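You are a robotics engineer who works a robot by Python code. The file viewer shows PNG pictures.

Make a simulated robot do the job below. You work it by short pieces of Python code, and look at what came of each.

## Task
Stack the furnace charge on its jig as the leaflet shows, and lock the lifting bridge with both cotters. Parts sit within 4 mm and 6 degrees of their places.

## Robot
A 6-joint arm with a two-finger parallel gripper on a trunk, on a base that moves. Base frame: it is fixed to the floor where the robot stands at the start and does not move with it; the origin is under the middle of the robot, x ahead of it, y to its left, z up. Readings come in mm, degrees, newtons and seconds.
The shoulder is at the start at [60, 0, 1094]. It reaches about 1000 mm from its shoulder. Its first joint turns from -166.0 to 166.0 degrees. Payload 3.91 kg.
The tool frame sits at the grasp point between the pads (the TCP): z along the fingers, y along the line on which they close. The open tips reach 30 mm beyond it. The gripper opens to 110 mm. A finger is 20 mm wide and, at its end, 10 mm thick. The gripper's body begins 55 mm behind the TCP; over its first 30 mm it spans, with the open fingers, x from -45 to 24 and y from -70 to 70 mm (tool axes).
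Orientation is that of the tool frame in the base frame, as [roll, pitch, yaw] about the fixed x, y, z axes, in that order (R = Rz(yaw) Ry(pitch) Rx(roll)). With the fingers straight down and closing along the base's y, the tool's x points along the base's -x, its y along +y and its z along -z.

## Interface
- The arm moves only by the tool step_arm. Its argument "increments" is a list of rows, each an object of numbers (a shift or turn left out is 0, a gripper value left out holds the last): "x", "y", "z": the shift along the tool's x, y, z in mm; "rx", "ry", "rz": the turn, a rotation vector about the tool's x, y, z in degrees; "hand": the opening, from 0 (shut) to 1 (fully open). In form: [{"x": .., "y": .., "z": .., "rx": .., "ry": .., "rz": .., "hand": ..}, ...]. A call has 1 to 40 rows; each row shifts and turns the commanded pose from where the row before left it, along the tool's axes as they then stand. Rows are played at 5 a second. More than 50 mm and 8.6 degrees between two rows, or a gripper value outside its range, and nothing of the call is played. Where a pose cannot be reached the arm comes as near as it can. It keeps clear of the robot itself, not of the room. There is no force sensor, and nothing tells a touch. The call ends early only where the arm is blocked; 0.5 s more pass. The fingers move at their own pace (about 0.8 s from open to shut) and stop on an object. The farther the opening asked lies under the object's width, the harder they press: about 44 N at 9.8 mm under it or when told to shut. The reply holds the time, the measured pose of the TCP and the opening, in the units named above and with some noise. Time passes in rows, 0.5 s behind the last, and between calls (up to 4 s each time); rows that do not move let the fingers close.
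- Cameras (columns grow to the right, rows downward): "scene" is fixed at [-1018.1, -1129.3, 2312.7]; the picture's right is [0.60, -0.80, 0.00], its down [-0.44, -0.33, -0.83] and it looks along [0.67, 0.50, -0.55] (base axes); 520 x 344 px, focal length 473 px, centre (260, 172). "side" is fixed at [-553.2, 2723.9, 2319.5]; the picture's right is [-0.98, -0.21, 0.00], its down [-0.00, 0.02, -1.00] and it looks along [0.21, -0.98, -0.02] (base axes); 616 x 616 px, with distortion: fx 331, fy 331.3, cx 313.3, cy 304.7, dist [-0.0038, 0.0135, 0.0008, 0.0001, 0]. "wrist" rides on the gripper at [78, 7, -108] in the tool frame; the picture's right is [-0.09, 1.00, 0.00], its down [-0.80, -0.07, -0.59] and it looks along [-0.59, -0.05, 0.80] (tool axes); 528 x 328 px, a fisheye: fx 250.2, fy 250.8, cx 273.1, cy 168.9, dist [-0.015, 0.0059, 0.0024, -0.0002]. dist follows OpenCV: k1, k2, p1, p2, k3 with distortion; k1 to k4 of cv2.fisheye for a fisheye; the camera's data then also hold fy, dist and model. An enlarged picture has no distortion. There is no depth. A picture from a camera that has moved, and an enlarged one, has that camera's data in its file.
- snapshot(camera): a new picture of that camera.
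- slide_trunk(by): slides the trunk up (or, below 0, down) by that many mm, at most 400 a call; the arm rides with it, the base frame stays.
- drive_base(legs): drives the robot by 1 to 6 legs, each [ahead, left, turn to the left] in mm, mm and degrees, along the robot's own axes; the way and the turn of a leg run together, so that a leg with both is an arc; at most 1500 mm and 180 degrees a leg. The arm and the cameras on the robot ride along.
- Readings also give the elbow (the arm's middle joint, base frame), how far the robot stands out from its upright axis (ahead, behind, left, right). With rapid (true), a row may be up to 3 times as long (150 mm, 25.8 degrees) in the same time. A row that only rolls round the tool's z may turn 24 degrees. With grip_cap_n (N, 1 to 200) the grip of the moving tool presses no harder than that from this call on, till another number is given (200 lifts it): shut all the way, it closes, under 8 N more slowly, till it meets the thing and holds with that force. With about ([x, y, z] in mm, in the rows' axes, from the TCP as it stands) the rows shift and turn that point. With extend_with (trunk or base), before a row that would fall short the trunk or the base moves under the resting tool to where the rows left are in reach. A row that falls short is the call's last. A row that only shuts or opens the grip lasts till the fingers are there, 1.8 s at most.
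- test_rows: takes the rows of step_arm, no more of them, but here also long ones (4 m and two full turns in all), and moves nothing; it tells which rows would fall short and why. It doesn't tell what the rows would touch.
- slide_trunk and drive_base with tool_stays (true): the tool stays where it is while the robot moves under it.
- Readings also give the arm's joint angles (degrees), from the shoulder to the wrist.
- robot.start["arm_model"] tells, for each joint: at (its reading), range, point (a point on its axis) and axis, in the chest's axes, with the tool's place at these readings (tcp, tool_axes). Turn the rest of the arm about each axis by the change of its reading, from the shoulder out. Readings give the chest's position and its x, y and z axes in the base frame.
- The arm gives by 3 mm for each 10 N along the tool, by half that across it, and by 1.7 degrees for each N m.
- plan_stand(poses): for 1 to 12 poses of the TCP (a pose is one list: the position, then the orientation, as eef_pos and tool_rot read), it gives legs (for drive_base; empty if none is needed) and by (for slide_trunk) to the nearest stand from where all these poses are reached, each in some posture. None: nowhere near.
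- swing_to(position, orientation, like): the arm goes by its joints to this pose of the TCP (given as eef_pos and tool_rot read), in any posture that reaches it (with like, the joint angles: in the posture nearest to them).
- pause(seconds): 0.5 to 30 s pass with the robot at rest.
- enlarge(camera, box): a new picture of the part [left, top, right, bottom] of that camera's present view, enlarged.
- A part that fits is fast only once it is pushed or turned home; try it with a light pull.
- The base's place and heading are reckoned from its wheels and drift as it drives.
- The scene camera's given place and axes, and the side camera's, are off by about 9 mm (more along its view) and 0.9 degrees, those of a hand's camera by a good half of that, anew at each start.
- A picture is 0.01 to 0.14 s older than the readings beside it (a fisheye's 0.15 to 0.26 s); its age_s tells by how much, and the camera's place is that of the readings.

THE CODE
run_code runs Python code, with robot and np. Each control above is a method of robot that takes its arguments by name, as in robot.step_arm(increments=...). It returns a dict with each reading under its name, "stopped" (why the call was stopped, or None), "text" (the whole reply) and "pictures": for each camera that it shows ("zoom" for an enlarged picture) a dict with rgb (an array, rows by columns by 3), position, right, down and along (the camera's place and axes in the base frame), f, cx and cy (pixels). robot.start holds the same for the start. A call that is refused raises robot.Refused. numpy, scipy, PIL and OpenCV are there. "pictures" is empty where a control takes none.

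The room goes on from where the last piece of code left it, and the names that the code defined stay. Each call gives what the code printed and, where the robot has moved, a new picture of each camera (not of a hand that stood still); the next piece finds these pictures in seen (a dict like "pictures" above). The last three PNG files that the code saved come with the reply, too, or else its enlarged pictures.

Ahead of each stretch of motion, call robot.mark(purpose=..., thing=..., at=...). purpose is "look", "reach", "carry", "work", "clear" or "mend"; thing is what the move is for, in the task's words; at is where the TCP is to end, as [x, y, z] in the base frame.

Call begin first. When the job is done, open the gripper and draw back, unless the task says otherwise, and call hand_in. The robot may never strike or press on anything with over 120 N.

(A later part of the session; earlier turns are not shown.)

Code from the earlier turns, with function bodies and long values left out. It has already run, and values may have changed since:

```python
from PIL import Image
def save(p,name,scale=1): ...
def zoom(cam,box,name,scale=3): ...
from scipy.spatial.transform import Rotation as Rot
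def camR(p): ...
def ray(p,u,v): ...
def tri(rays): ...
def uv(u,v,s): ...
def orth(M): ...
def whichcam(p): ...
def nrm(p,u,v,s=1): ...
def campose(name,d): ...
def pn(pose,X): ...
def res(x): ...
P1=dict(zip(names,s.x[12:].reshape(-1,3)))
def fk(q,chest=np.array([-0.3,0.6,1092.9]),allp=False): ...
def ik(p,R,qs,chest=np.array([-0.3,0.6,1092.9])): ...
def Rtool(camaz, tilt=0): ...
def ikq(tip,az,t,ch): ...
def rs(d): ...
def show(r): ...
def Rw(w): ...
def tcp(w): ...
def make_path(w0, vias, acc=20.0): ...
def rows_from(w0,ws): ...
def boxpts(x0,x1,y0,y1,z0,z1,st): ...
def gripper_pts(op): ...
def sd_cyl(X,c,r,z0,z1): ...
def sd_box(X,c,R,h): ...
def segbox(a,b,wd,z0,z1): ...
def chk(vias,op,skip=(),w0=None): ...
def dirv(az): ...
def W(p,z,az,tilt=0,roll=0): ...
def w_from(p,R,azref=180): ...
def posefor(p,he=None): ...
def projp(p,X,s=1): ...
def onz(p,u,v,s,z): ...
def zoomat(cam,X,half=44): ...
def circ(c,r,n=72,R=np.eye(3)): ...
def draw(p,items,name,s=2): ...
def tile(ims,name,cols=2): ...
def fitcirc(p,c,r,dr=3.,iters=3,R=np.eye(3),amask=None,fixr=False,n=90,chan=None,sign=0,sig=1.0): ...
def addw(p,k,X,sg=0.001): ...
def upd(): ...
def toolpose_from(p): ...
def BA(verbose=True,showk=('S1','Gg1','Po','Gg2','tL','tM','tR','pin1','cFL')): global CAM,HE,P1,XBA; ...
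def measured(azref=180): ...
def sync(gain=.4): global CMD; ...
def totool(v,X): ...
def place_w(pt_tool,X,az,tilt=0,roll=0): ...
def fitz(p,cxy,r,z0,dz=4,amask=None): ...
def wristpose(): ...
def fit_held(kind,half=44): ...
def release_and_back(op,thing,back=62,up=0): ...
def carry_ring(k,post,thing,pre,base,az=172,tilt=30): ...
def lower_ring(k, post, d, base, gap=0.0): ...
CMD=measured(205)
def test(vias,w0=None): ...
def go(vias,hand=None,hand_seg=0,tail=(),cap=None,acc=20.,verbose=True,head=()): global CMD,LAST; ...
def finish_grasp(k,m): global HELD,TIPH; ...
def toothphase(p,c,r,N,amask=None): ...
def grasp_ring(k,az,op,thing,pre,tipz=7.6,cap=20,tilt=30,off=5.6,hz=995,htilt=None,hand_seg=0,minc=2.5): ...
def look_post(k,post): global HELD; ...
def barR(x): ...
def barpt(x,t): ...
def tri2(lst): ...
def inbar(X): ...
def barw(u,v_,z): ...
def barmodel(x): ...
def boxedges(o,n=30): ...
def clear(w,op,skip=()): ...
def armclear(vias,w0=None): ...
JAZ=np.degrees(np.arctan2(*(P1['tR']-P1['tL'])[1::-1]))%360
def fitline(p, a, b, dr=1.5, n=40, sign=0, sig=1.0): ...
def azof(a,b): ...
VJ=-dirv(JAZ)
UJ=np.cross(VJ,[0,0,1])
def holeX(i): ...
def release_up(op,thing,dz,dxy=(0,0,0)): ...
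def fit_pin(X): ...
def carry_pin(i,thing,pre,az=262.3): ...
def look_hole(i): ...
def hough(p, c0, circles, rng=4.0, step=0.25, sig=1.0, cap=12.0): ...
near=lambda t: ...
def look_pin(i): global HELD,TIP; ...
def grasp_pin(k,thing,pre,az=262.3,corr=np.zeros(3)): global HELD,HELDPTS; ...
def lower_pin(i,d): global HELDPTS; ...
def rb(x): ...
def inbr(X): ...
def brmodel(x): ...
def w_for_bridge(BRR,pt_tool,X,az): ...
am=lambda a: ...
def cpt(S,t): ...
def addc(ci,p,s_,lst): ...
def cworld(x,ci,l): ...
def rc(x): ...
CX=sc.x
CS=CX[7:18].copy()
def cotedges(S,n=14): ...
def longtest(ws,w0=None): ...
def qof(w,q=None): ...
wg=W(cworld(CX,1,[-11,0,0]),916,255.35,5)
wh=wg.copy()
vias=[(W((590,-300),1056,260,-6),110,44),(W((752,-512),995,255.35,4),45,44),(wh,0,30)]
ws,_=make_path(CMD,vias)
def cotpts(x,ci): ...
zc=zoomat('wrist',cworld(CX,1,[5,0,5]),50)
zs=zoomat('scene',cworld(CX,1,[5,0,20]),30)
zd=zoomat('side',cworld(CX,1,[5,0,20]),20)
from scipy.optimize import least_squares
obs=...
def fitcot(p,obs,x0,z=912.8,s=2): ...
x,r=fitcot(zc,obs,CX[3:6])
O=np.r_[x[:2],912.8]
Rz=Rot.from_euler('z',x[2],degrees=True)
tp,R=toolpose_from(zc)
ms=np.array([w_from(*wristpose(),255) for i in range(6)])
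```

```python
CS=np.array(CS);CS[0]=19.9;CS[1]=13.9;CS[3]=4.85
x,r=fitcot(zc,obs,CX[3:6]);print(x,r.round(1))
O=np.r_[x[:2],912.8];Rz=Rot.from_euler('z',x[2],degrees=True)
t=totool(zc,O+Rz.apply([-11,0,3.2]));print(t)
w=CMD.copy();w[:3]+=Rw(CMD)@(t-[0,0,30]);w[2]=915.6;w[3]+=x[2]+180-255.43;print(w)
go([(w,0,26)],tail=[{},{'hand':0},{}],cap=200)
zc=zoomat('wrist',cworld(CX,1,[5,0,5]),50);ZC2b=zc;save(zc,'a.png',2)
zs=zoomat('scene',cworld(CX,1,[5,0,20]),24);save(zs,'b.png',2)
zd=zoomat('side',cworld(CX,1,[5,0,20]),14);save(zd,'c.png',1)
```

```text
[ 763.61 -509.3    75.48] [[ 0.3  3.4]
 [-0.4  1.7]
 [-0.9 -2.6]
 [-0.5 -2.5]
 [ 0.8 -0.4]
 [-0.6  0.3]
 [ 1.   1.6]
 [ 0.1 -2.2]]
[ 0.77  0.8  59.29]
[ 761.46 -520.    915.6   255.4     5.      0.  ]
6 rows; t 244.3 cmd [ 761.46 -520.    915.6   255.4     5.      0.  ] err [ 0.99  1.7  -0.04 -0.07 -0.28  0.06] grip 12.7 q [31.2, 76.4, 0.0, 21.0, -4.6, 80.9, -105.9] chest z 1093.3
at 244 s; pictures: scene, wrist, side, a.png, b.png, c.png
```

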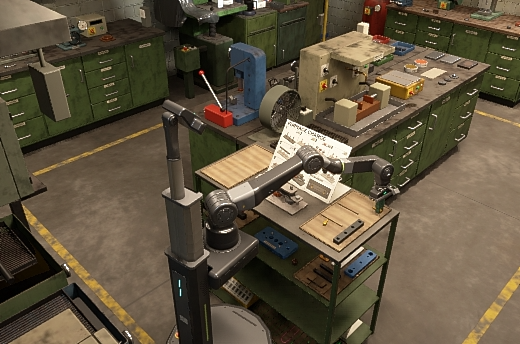

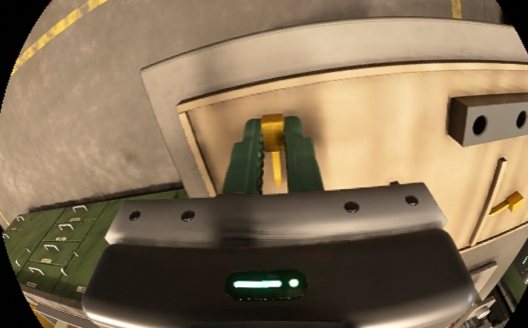

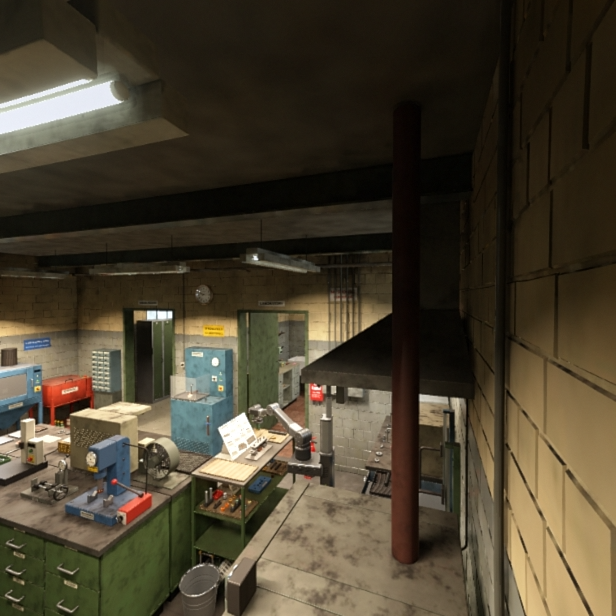

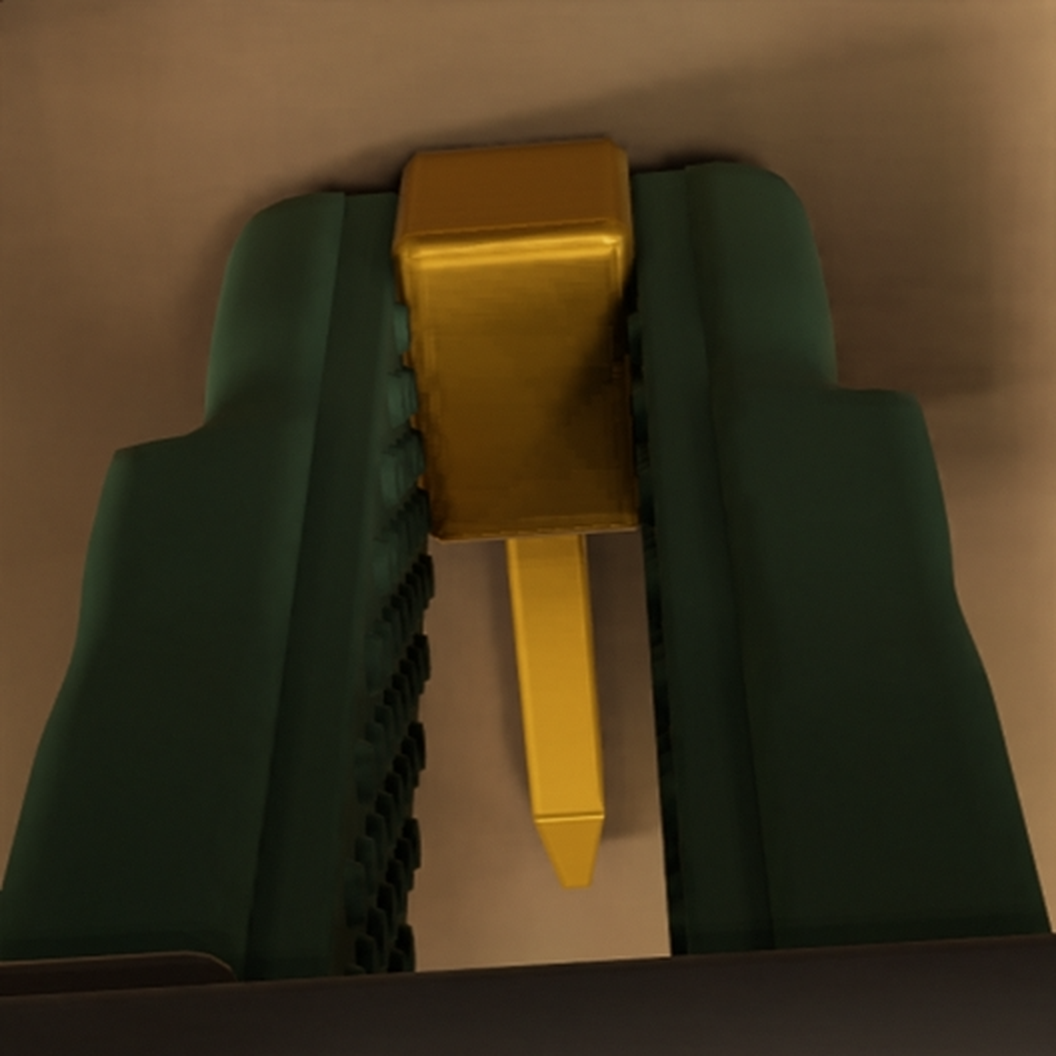

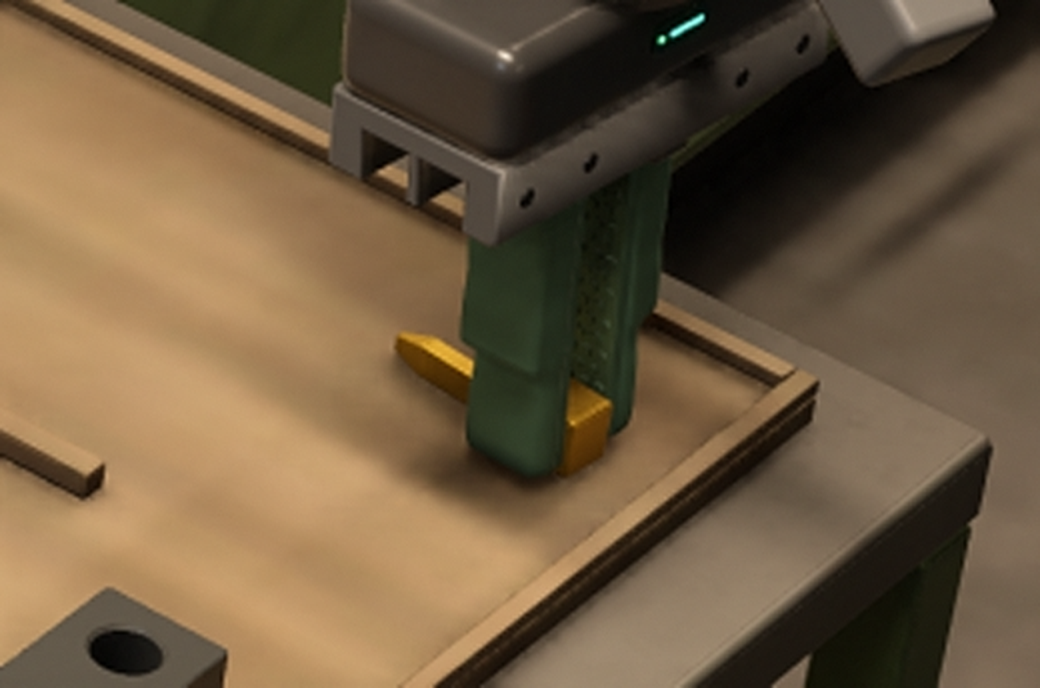

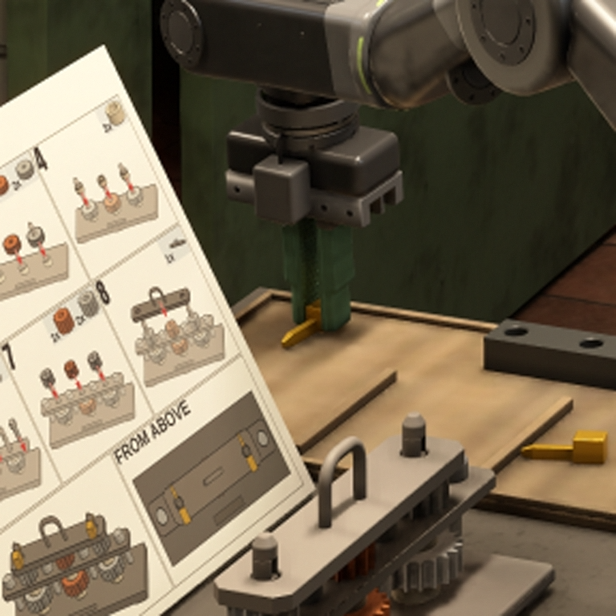

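```python
obs2=[(('tap',-1,1),(534,820)),(('tap',1,1),(605,816)),(('tip',-1,1),(566,888)),(('tip',1,1),(591,886)),(('front',-1,1),(427,541)),(('front',1,1),(654,528)),(('rear',-1,1),(392,236)),(('rear',1,1),(637,220))]
x2,r=fitcot(zc,obs2,x);print(x2,r.round(1))
tp,R=toolpose_from(zc);print('view pose',w_from(tp,R,255))
O2=np.r_[x2[:2],912.8];CT_O=R.T@(O2-tp);CT_R=R.T@Rot.from_euler('z',x2[2],degrees=True).as_matrix();print(CT_O,CT_R)
E=cotedges(CS);PT=E@CT_R.T+CT_O
draw(zc,[PT@R.T+tp],'a.png',2);draw(zs,[PT@R.T+tp],'b.png',2);draw(zd,[PT@R.T+tp],'c.png',2)
HELDPTS=PT[::3]
def cot_w(post,gap,zb,lat=0,daz=0):
    # hand pose with the head's front face 'gap' before the post axis, bottom at zb
    Rd=Rot.from_euler('z',JAZ-270+daz,degrees=True).as_matrix();Rt=Rd@CT_R.T
    X=np.r_[P1[post][:2],zb]-UJ*gap+VJ*lat
    return w_from(X-Rt@CT_O,Rt,172)
print(cot_w('tR',50,1004.5),cot_w('tR',7,1004.5))
```

```text
[ 763.93 -509.09   75.25] [[ 0.8 -4.7]
 [-0.2 -5. ]
 [-0.4 -0.5]
 [-1.6  0.1]
 [ 1.   3.3]
 [ 0.3  1.1]
 [ 1.2  2.6]
 [-1.2  0.8]]
view pose [ 761.89 -517.41  915.62  255.33    4.72    0.06]
[-8.77  0.14 32.1 ] [[-1.   -0.    0.08]
 [-0.    1.   -0.  ]
 [-0.08 -0.   -1.  ]]
[ 495.91 -137.22 1007.32  172.34    4.72    0.06] [ 538.52 -143.01 1007.32  172.34    4.72    0.06]
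at 244 s; pictures: a.png, b.png, c.png
```

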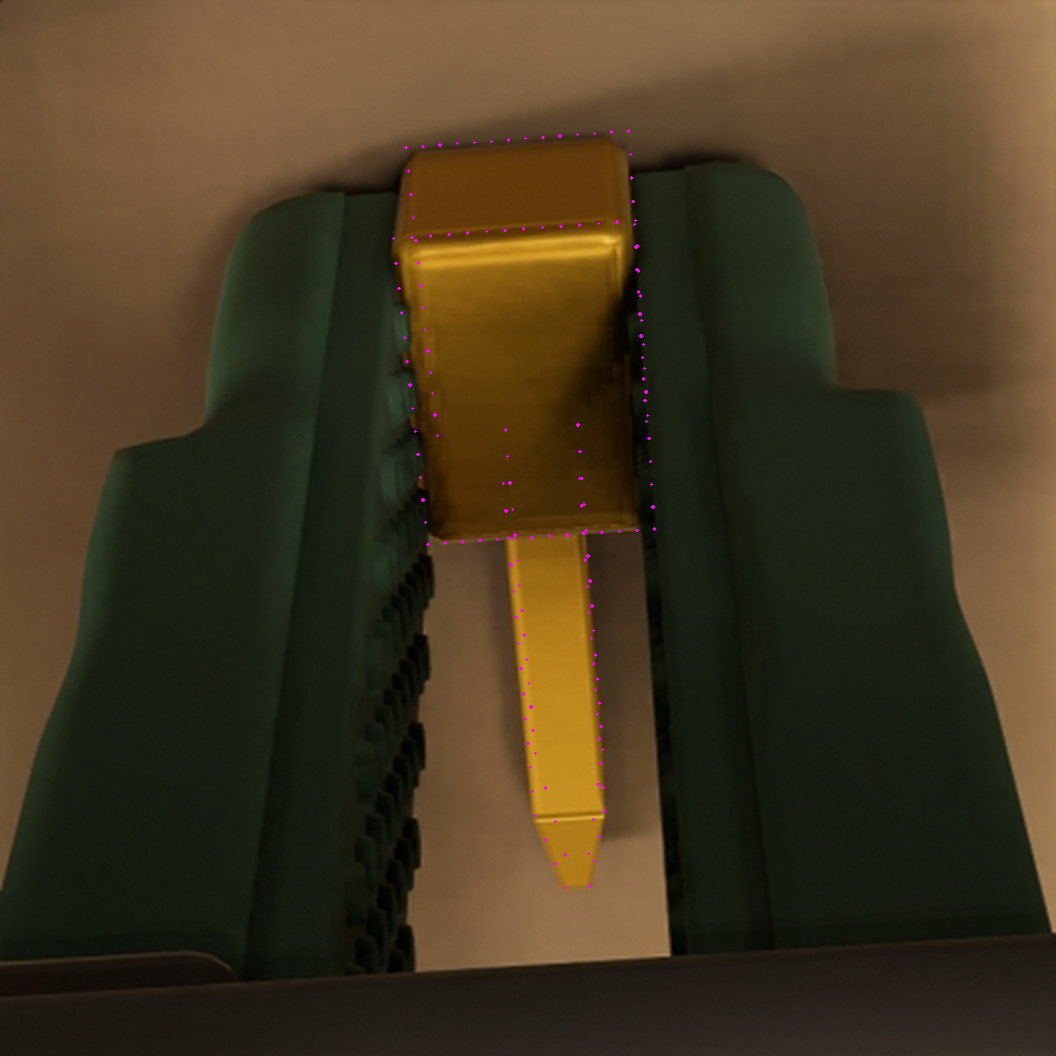

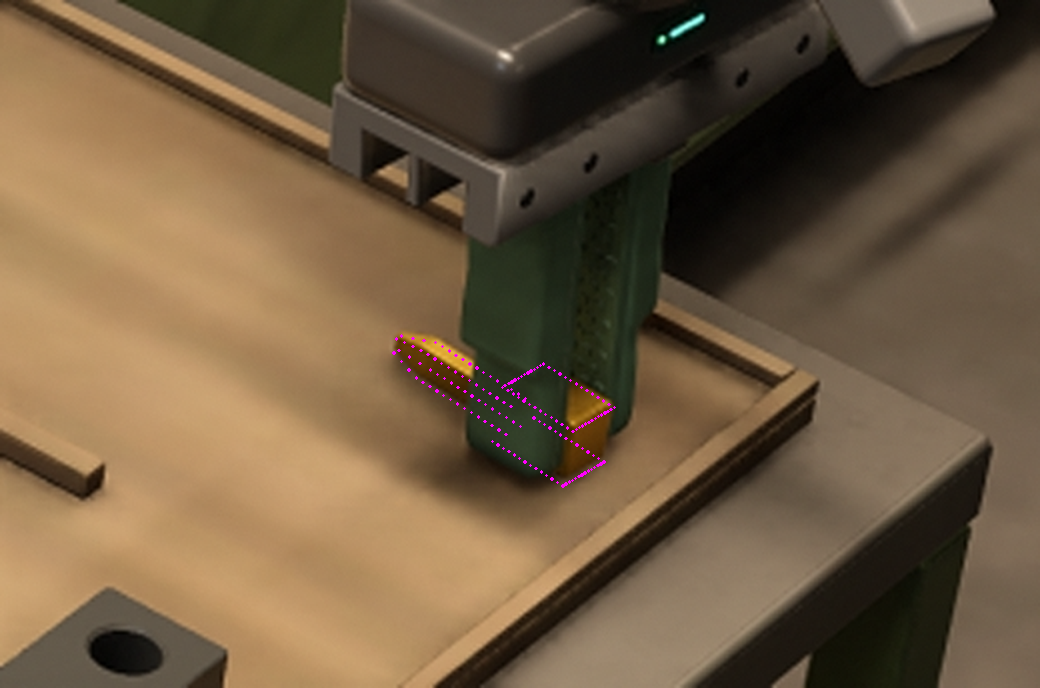

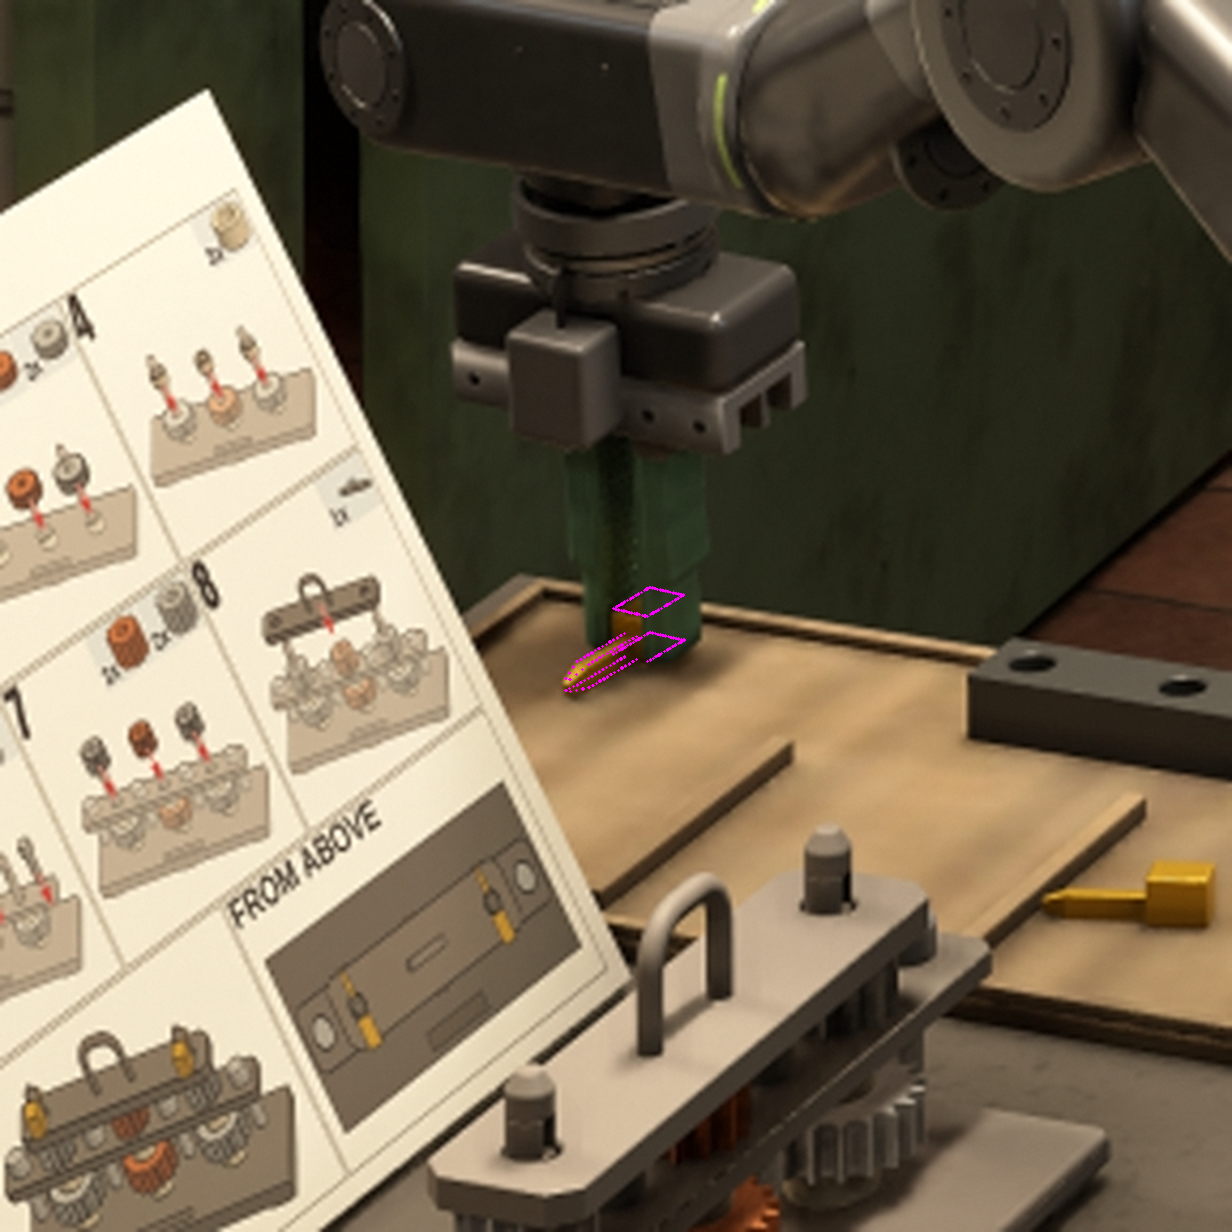

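```python
sync(.5)
whov=cot_w('tR',48,1007.2)
w1=CMD.copy();w1[:3]+=[-6,7,42]
w2=W((530,-260),1022,190,4.7)
w3=cot_w('tR',64,1012);w3[:2]-=VJ[:2]*4
vias=[(w1,30,36),(w2,90,44),(w3,30,36),(whov,0,18)]
chk(vias,13);armclear(vias);print(test(vias));print(whov)
ws,_=make_path(CMD,vias)
for w in ws: print(w.round(0),clear(w,13),qof(w)[0])
```

```text
min clearance (4.2, 'bridge') rows 16
arm to leaflet 14
every row is in reach
[ 497.89 -137.49 1010.02  172.34    4.72    0.06]
[ 760. -517.  927.  255.    5.    0.] (79.6, 'batten2') [  31.3   75.8    0.    20.7   -4.7   82.  -106.1]
[ 752. -508.  952.  254.    5.    0.] (78.2, 'batten2') [  31.    71.9    0.    25.    -4.7   81.8 -104.4]
[ 732. -486.  964.  248.    5.    0.] (61.2, 'batten2') [ 30.3  66.2   0.   35.   -4.9  78.1 -97.8]
[ 706. -457.  972.  241.    5.    0.] (52.2, 'batten2') [ 29.3  60.4   0.   45.7  -5.   73.8 -88.9]
[ 681. -428.  979.  234.    5.    0.] (57.1, 'batten2') [ 28.2  55.2   0.   54.9  -5.1  70.5 -80.1]
[ 655. -399.  986.  226.    5.    0.] (65.2, 'batten2') [ 27.1  50.5   0.   63.   -5.   67.9 -71.2]
[ 629. -370.  994.  219.    5.    0.] (71.1, 'leaflet') [ 25.8  46.    0.   70.3  -4.7  65.8 -62.4]
[ 603. -342. 1001.  211.    5.    0.] (77.9, 'leaflet') [ 24.3  41.6   0.   77.1  -4.4  64.1 -53.5]
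[ 577. -313. 1008.  204.    5.    0.] (86.5, 'batten1') [ 22.7  37.3   0.   83.3  -3.9  62.7 -44.6]
[ 553. -282. 1014.  197.    5.    0.] (70.7, 'bar_set') [ 20.7  33.2   0.   89.2  -3.3  61.4 -35.6]
[ 532. -251. 1018.  190.    5.    0.] (50.3, 'pinset-3') [ 18.1  29.4   0.   94.5  -2.6  60.3 -26.6]
[ 514. -219. 1019.  184.    5.    0.] (38.0, 'pinset-3') [ 14.9  26.3   0.   99.   -1.8  59.1 -18. ]
[ 501. -187. 1018.  179.    5.    0.] (21.7, 'bridge') [ 11.1  23.8   0.  102.9  -1.1  57.8  -9.8]
[ 490. -158. 1016.  175.    5.    0.] (10.4, 'bridge') [  7.2  21.9   0.  106.   -0.3  56.7  -2.2]
[ 491. -140. 1012.  173.    5.    0.] (7.3, 'bridge') [  4.6  21.9   0.  106.7   0.2  56.1   2.7]
[ 498. -137. 1010.  172.    5.    0.] (4.2, 'bridge') [  4.   22.8   0.  105.9   0.3  56.    3.4]
at 244 s; pictures: scene, wrist, side
```

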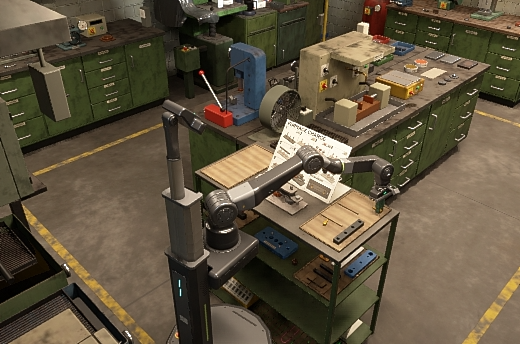

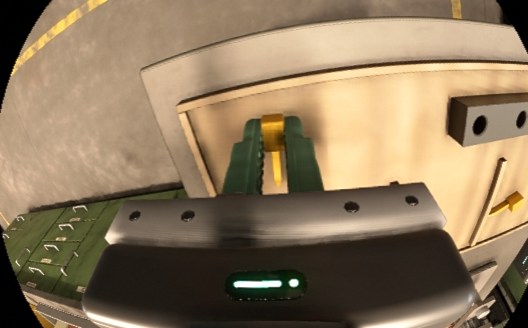

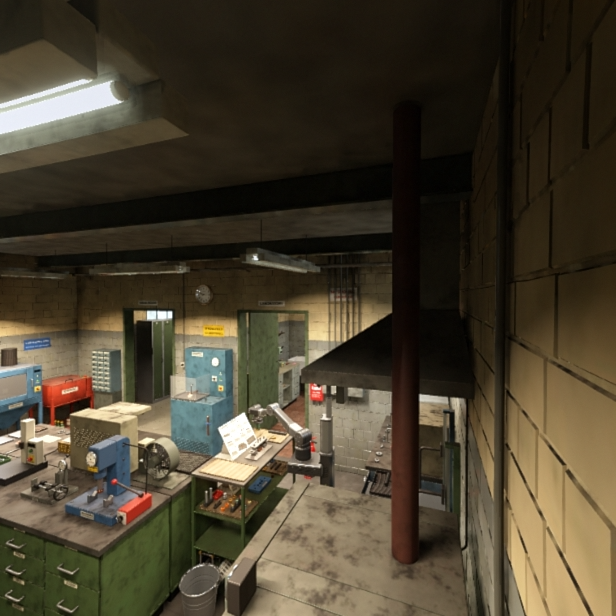

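```python
w1=CMD.copy();w1[:3]+=[-8,3,42]
w2=W((530,-345),1018,205,4.7)
vias=[(w1,30,36),(w2,130,44),(w3,30,36),(whov,0,18)]
chk(vias,13);a=armclear(vias);print(test(vias))
ws,_=make_path(CMD,vias)
for w in ws: print(w.round(0),clear(w,13))
```

```text
min clearance (4.2, 'bridge') rows 16
arm to leaflet 32
every row is in reach
[ 760. -518.  928.  255.    5.    0.] (80.1, 'batten2')
[ 749. -512.  953.  254.    5.    0.] (79.1, 'batten2')
[ 722. -492.  966.  248.    5.    0.] (61.2, 'batten2')
[ 689. -467.  975.  241.    5.    0.] (53.9, 'batten2')
[ 656. -441.  984.  233.    5.    0.] (55.8, 'block')
[ 623. -416.  993.  226.    5.    0.] (71.5, 'block')
[ 592. -389. 1001.  218.    5.    0.] (80.0, 'batten1')
[ 565. -359. 1007.  211.    5.    0.] (85.4, 'batten1')
[ 542. -328. 1012.  204.    5.    0.] (90.2, 'batten1')
[ 524. -295. 1015.  198.    5.    0.] (85.1, 'bar_set')
[ 511. -261. 1016.  192.    5.    0.] (61.2, 'bar_set')
[ 502. -227. 1016.  186.    5.    0.] (40.2, 'pinset-3')
[ 494. -193. 1016.  181.    5.    0.] (27.1, 'bridge')
[ 487. -161. 1015.  176.    5.    0.] (10.1, 'bridge')
[ 490. -140. 1012.  173.    5.    0.] (7.3, 'bridge')
[ 498. -137. 1010.  172.    5.    0.] (4.2, 'bridge')
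at 244 s; pictures: scene, wrist, side
```

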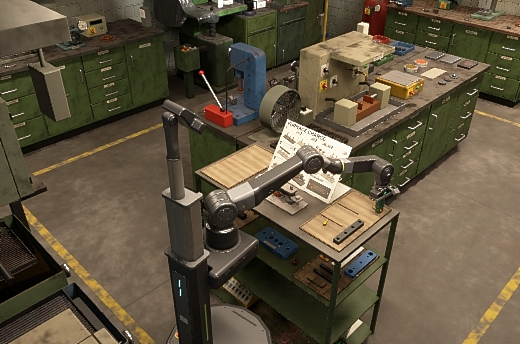

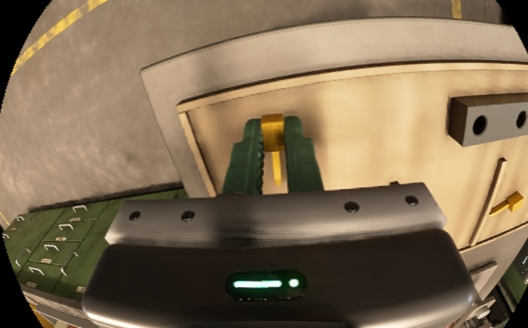

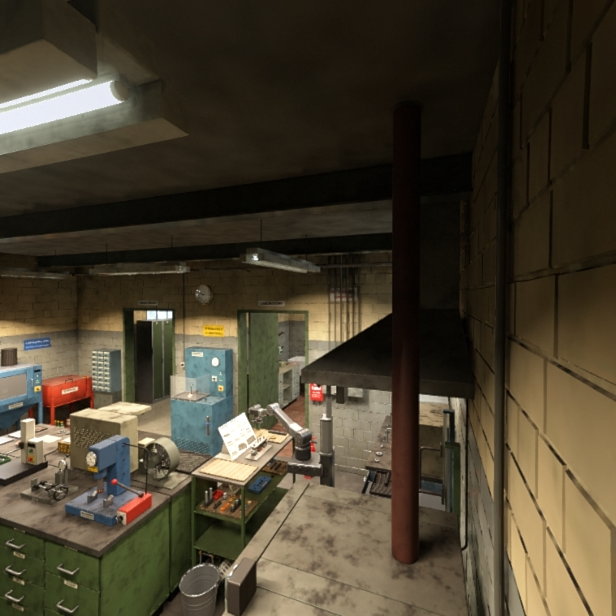

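```python
robot.mark(purpose='carry',thing='cotter',at=tcp(cot_w('tR',7,1004.3))[0].round().tolist())
go(vias,tail=[{}])
def postpts(post,P=None):
    c=np.r_[(P1[post] if P is None else P)[:2],0];L=[]
    for sy in(-1,1):
        L.append(np.linspace(c-UJ*6.14+VJ*sy*3.25+[0,0,1003],c-UJ*6.14+VJ*sy*3.25+[0,0,1014.3],10))
    a=np.radians(np.arange(0,360,12.));D=np.c_[np.cos(a),np.sin(a),0*a]
    L.append(c+D*6.95+[0,0,1014.3]);L.append(c+D*4+[0,0,1026.3]);L.append(c+D*9+[0,0,1002.8])
    return np.vstack(L)
def look_ins(post,tag=''):
    global zc,zs,zd
    tp,R=wristpose();X=PT@R.T+tp;c=np.r_[P1[post][:2],1010.]
    m=(X.mean(0)+c)/2
    zc=zoomat('wrist',m,48);zs=zoomat('scene',m,16);zd=zoomat('side',m,11)
    draw(zc,[X,postpts(post)],'a.png',2)
    tile([draw(zs,[],None,2),draw(zs,[X,postpts(post)],None,2)],'b.png',1)
    tile([draw(zd,[],None,1),draw(zd,[X,postpts(post)],None,1)],'c.png',2)
    o=CT_O@R.T+tp;print('cotter origin u,v,z',((o-c)@UJ).round(2),((o-c)@VJ).round(2),o[2].round(2),'view',w_from(tp,R,172))
look_ins('tR')
```

```text
17 rows; t 248.6 cmd [ 497.89 -137.49 1010.02  172.34    4.72    0.06] err [ 0.08 -0.74 -0.7   0.02 -0.18  0.06] grip 12.7 q [3.9, 22.9, 0.0, 106.1, 0.1, 55.5, 3.8] chest z 1093.8
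cotter origin u,v,z -48.12 -1.15 1005.54 view [ 497.61 -138.61 1008.34  172.36    4.54    0.11]
at 249 s; pictures: scene, wrist, side, a.png, b.png, c.png
```

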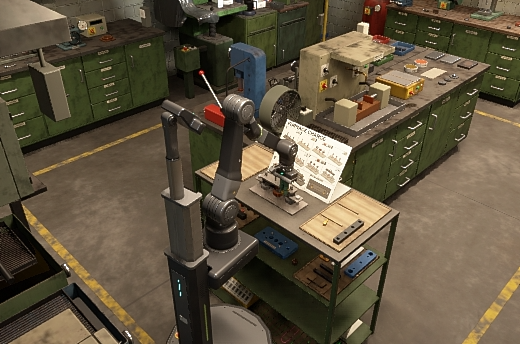

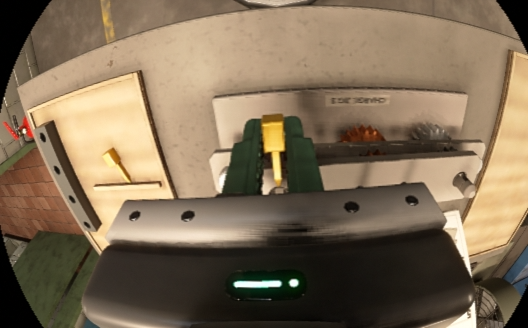

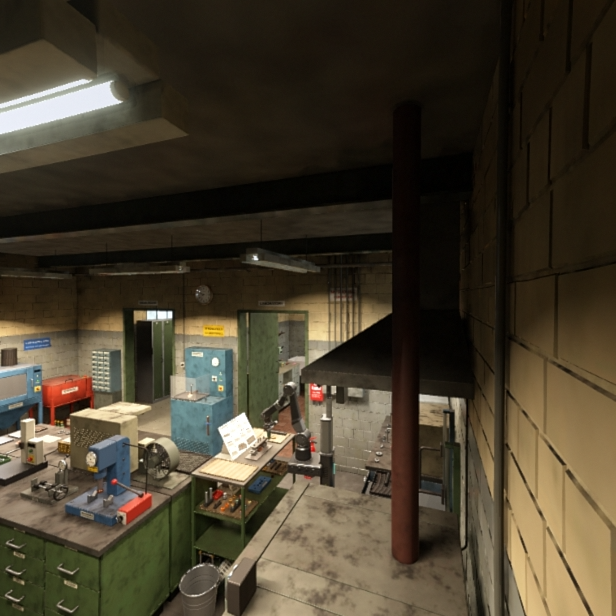

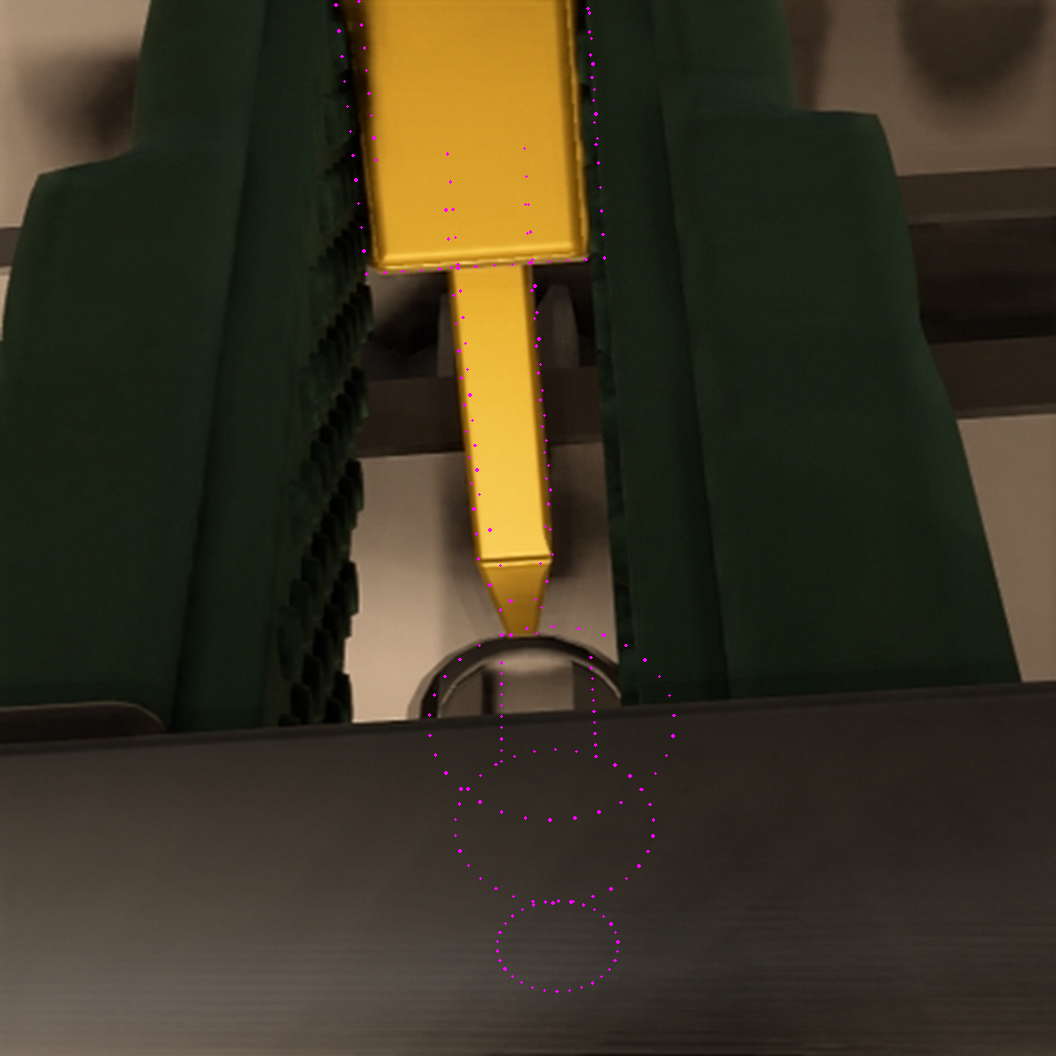

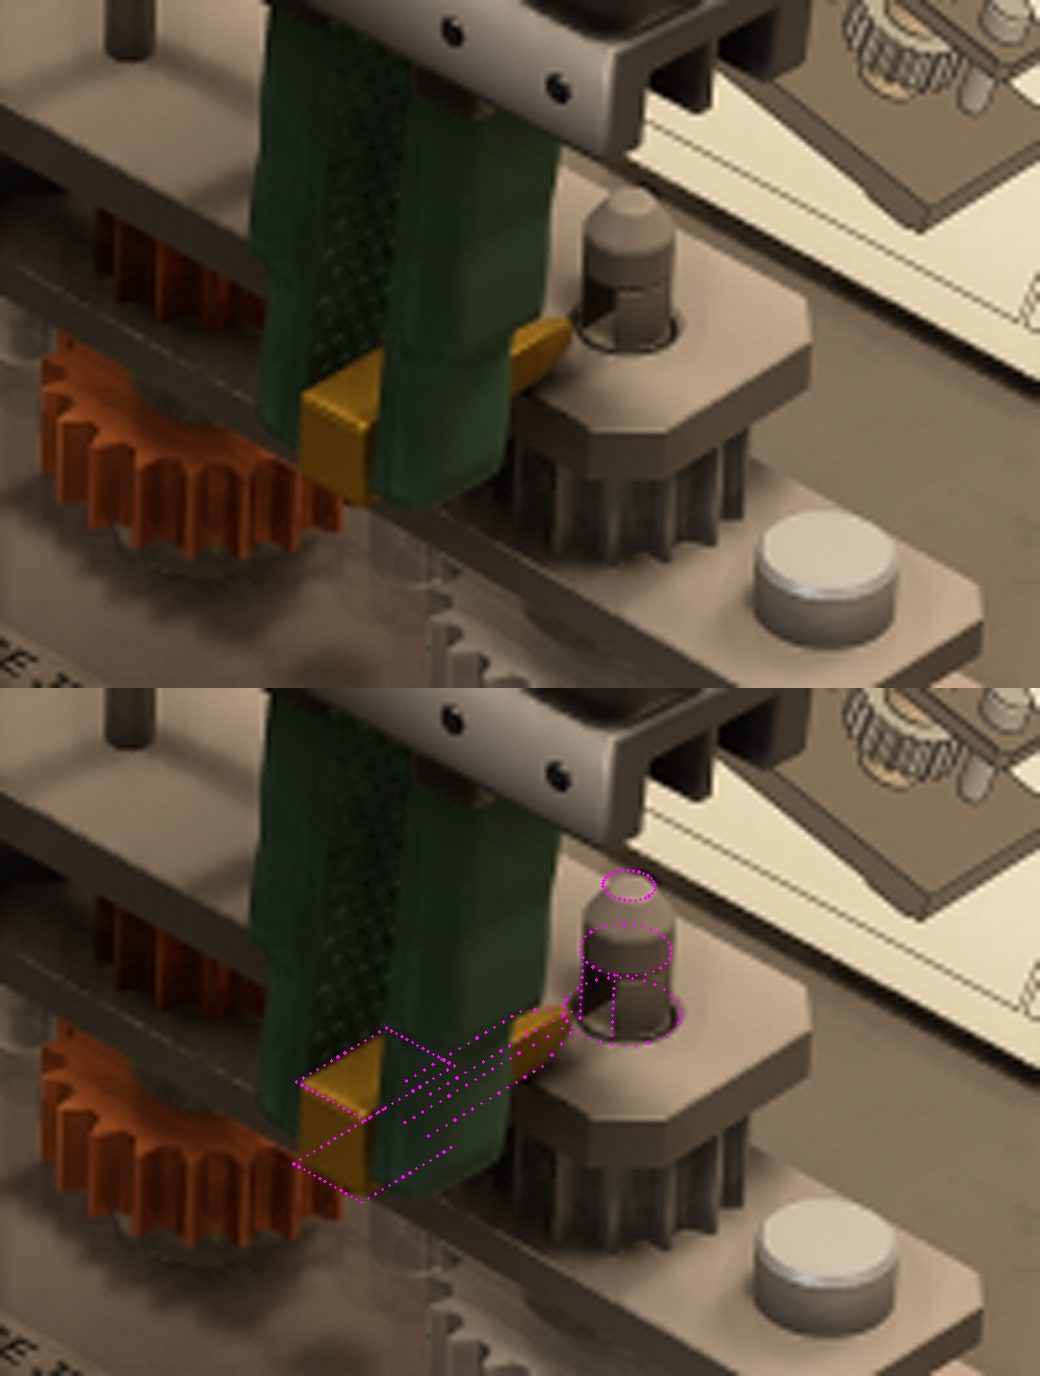

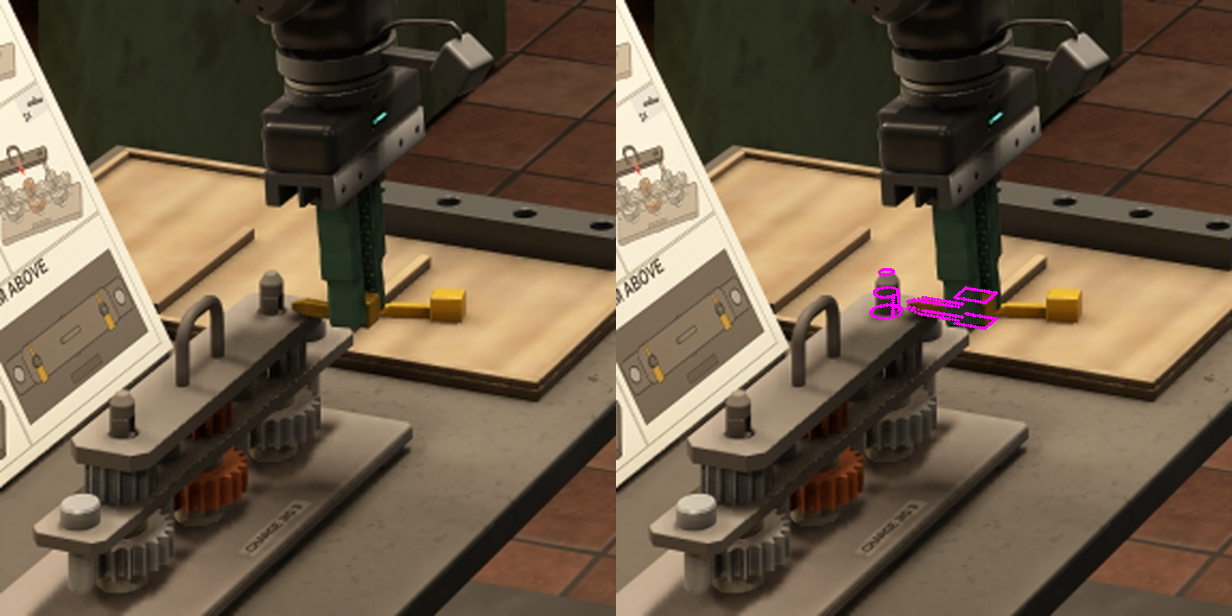

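```python
tp,R=wristpose();cR=np.r_[P1['tR'][:2],1003.5]
z1=zoomat('wrist',cR-UJ*10+[0,0,2],16);save(z1,'a.png',2)
z2=zoomat('scene',cR-UJ*14+[0,0,5],8);save(z2,'b.png',2)
z3=zoomat('side',cR-UJ*20+[0,0,5],5);save(z3,'c.png',1.5)
print(z1['rgb'].shape,z2['rgb'].shape,z3['rgb'].shape,z1['f'],z2['f'],z3['f'])
```

```text
(528, 528, 3) (344, 520, 3) (616, 616, 3) 1969.7 7561.1 5236.6
at 249 s; pictures: a.png, b.png, c.png
```

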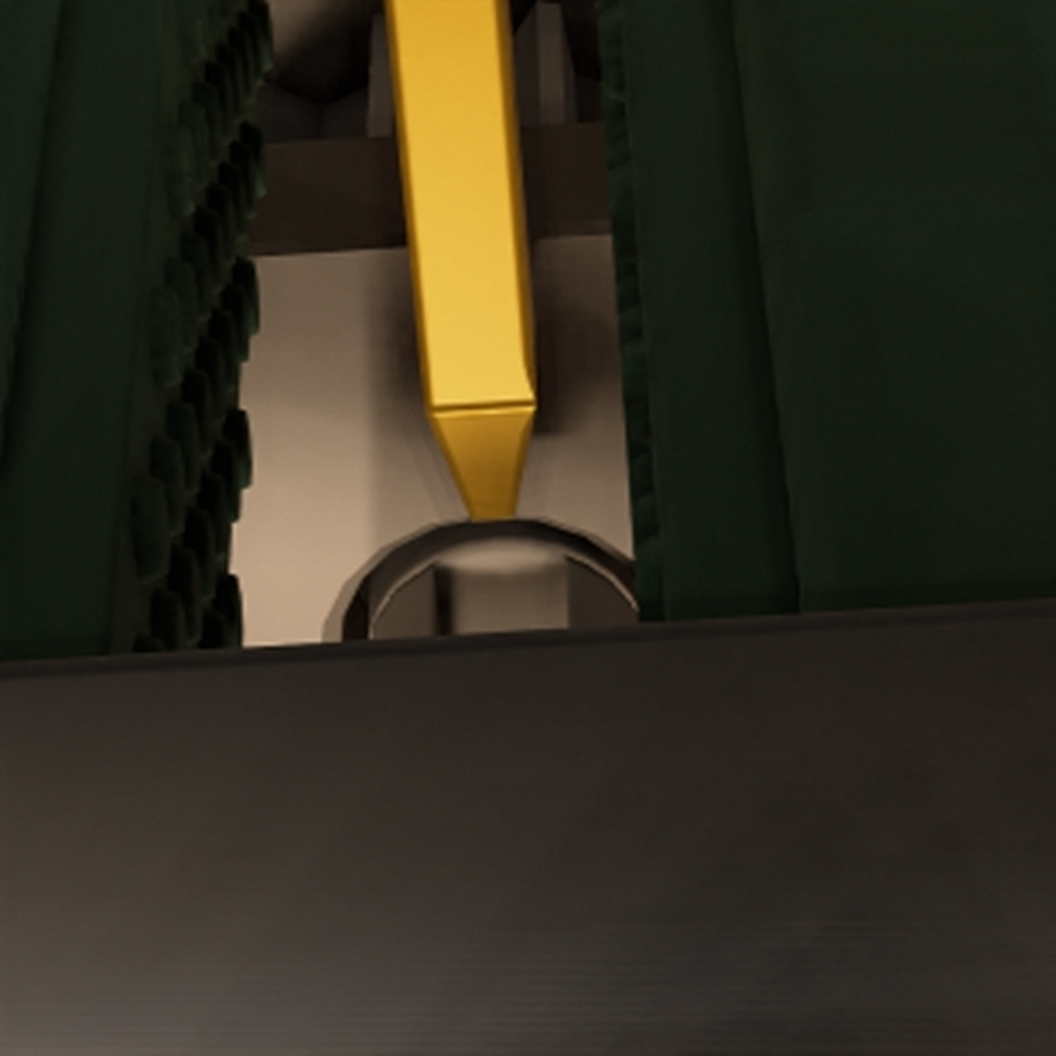

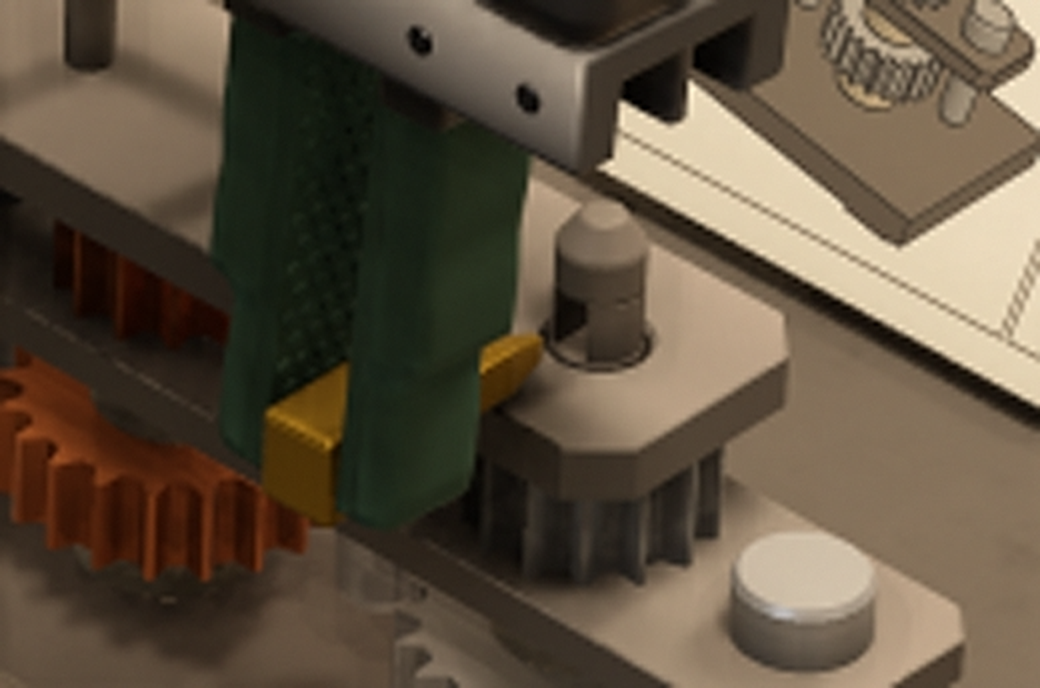

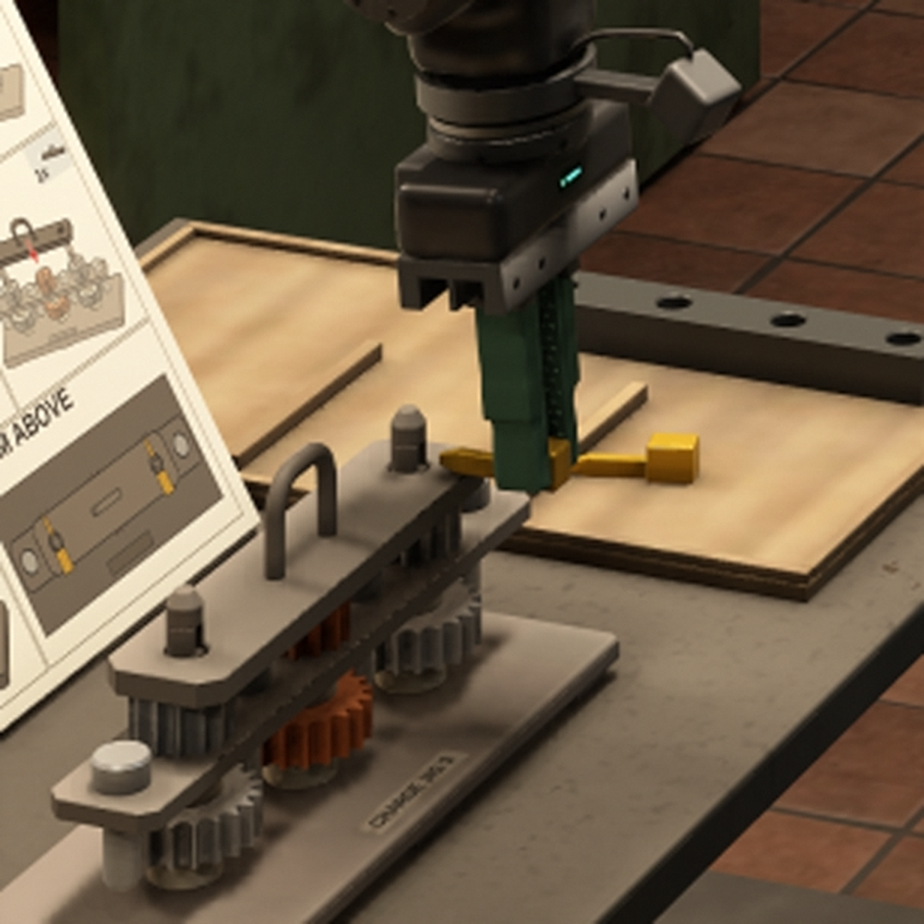

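```python
c=np.r_[P1['tR'][:2],0]
def uvz(X): X=np.asarray(X);return np.round([(X-c)@UJ,(X-c)@VJ,X[2]],2)
for z in(1002,1003,1004): print('slot corners',uvz(onz(z1,434,566,2,z)),uvz(onz(z1,567,557,2,z)),'bridge edge',uvz(onz(z1,260,257,2,z)),uvz(onz(z1,605,236,2,z)))
for t,q in[(('tip',-1,1),(470,521)),(('tip',1,1),(515,519)),(('tap',-1,1),(431,410)),(('tap',1,1),(535,405))]:
    X=(CT_O+CT_R@cpt(CS,t))@R.T+tp;print(t,uvz(X),uvz(onz(z1,*q,2,X[2])),projp(z2,X,2).round(1),projp(z3,X,1.5).round(1))
for sy in(-1,1):
    for z in(1003,1014.3):
        X=c-UJ*6.14+VJ*sy*3.25+[0,0,z];print(sy,z,projp(z2,X,2).round(1),projp(z3,X,1.5).round(1))
print('slot corner',tri2([(z1,2,(434,566)),(z2,2,(587,361))]))
im=draw(z2,[],None,4).crop((850,500,1400,850)).resize((1100,700),Image.LANCZOS)
im2=draw(z2,[PT@R.T+tp,postpts('tR')],None,4).crop((850,500,1400,850)).resize((1100,700),Image.LANCZOS)
tile([im,im2],'a.png',1)
im=draw(z3,[],None,6).crop((1450,1550,2350,2050))
im2=draw(z3,[PT@R.T+tp,postpts('tR')],None,6).crop((1450,1550,2350,2050))
tile([im,im2],'b.png',1)
```

```text
slot corners [  -5.06   -4.71 1002.  ] [  -5.13    1.87 1002.  ] bridge edge [ -23.68  -11.46 1002.  ] [ -23.65    4.74 1002.  ]
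slot corners [  -5.81   -4.65 1003.  ] [  -5.88    1.89 1003.  ] bridge edge [ -24.31  -11.36 1003.  ] [ -24.28    4.74 1003.  ]
slot corners [  -6.56   -4.58 1004.  ] [  -6.63    1.91 1004.  ] bridge edge [ -24.94  -11.25 1004.  ] [ -24.91    4.74 1004.  ]
('tip', -1, 1) [ -14.34   -1.99 1010.87] [ -14.17   -2.3  1010.87] [540.9 339.3] [441.7 450.7]
('tip', 1, 1) [ -14.34   -0.28 1010.86] [ -14.13   -0.22 1010.86] [532.3 334.6] [439.5 452.5]
('tap', -1, 1) [ -22.42   -3.56 1013.28] [ -22.17   -3.47 1013.28] [513.  352.4] [461.9 446.1]
('tap', 1, 1) [ -22.42    1.29 1013.28] [ -22.1     1.17 1013.28] [488.8 339. ] [455.9 451.1]
-1 1003 [581.6 363.5] [424.7 466.2]
-1 1014.3 [584.9 301.7] [424.6 437.7]
1 1003 [549.2 345.6] [416.6 472.9]
1 1014.3 [552.4 283.8] [416.5 444.3]
slot corner (array([ 546.76, -148.61, 1004.3 ]), [np.float64(0.11082101646165701), np.float64(0.11082101646115063)])
at 249 s; pictures: a.png, b.png
```

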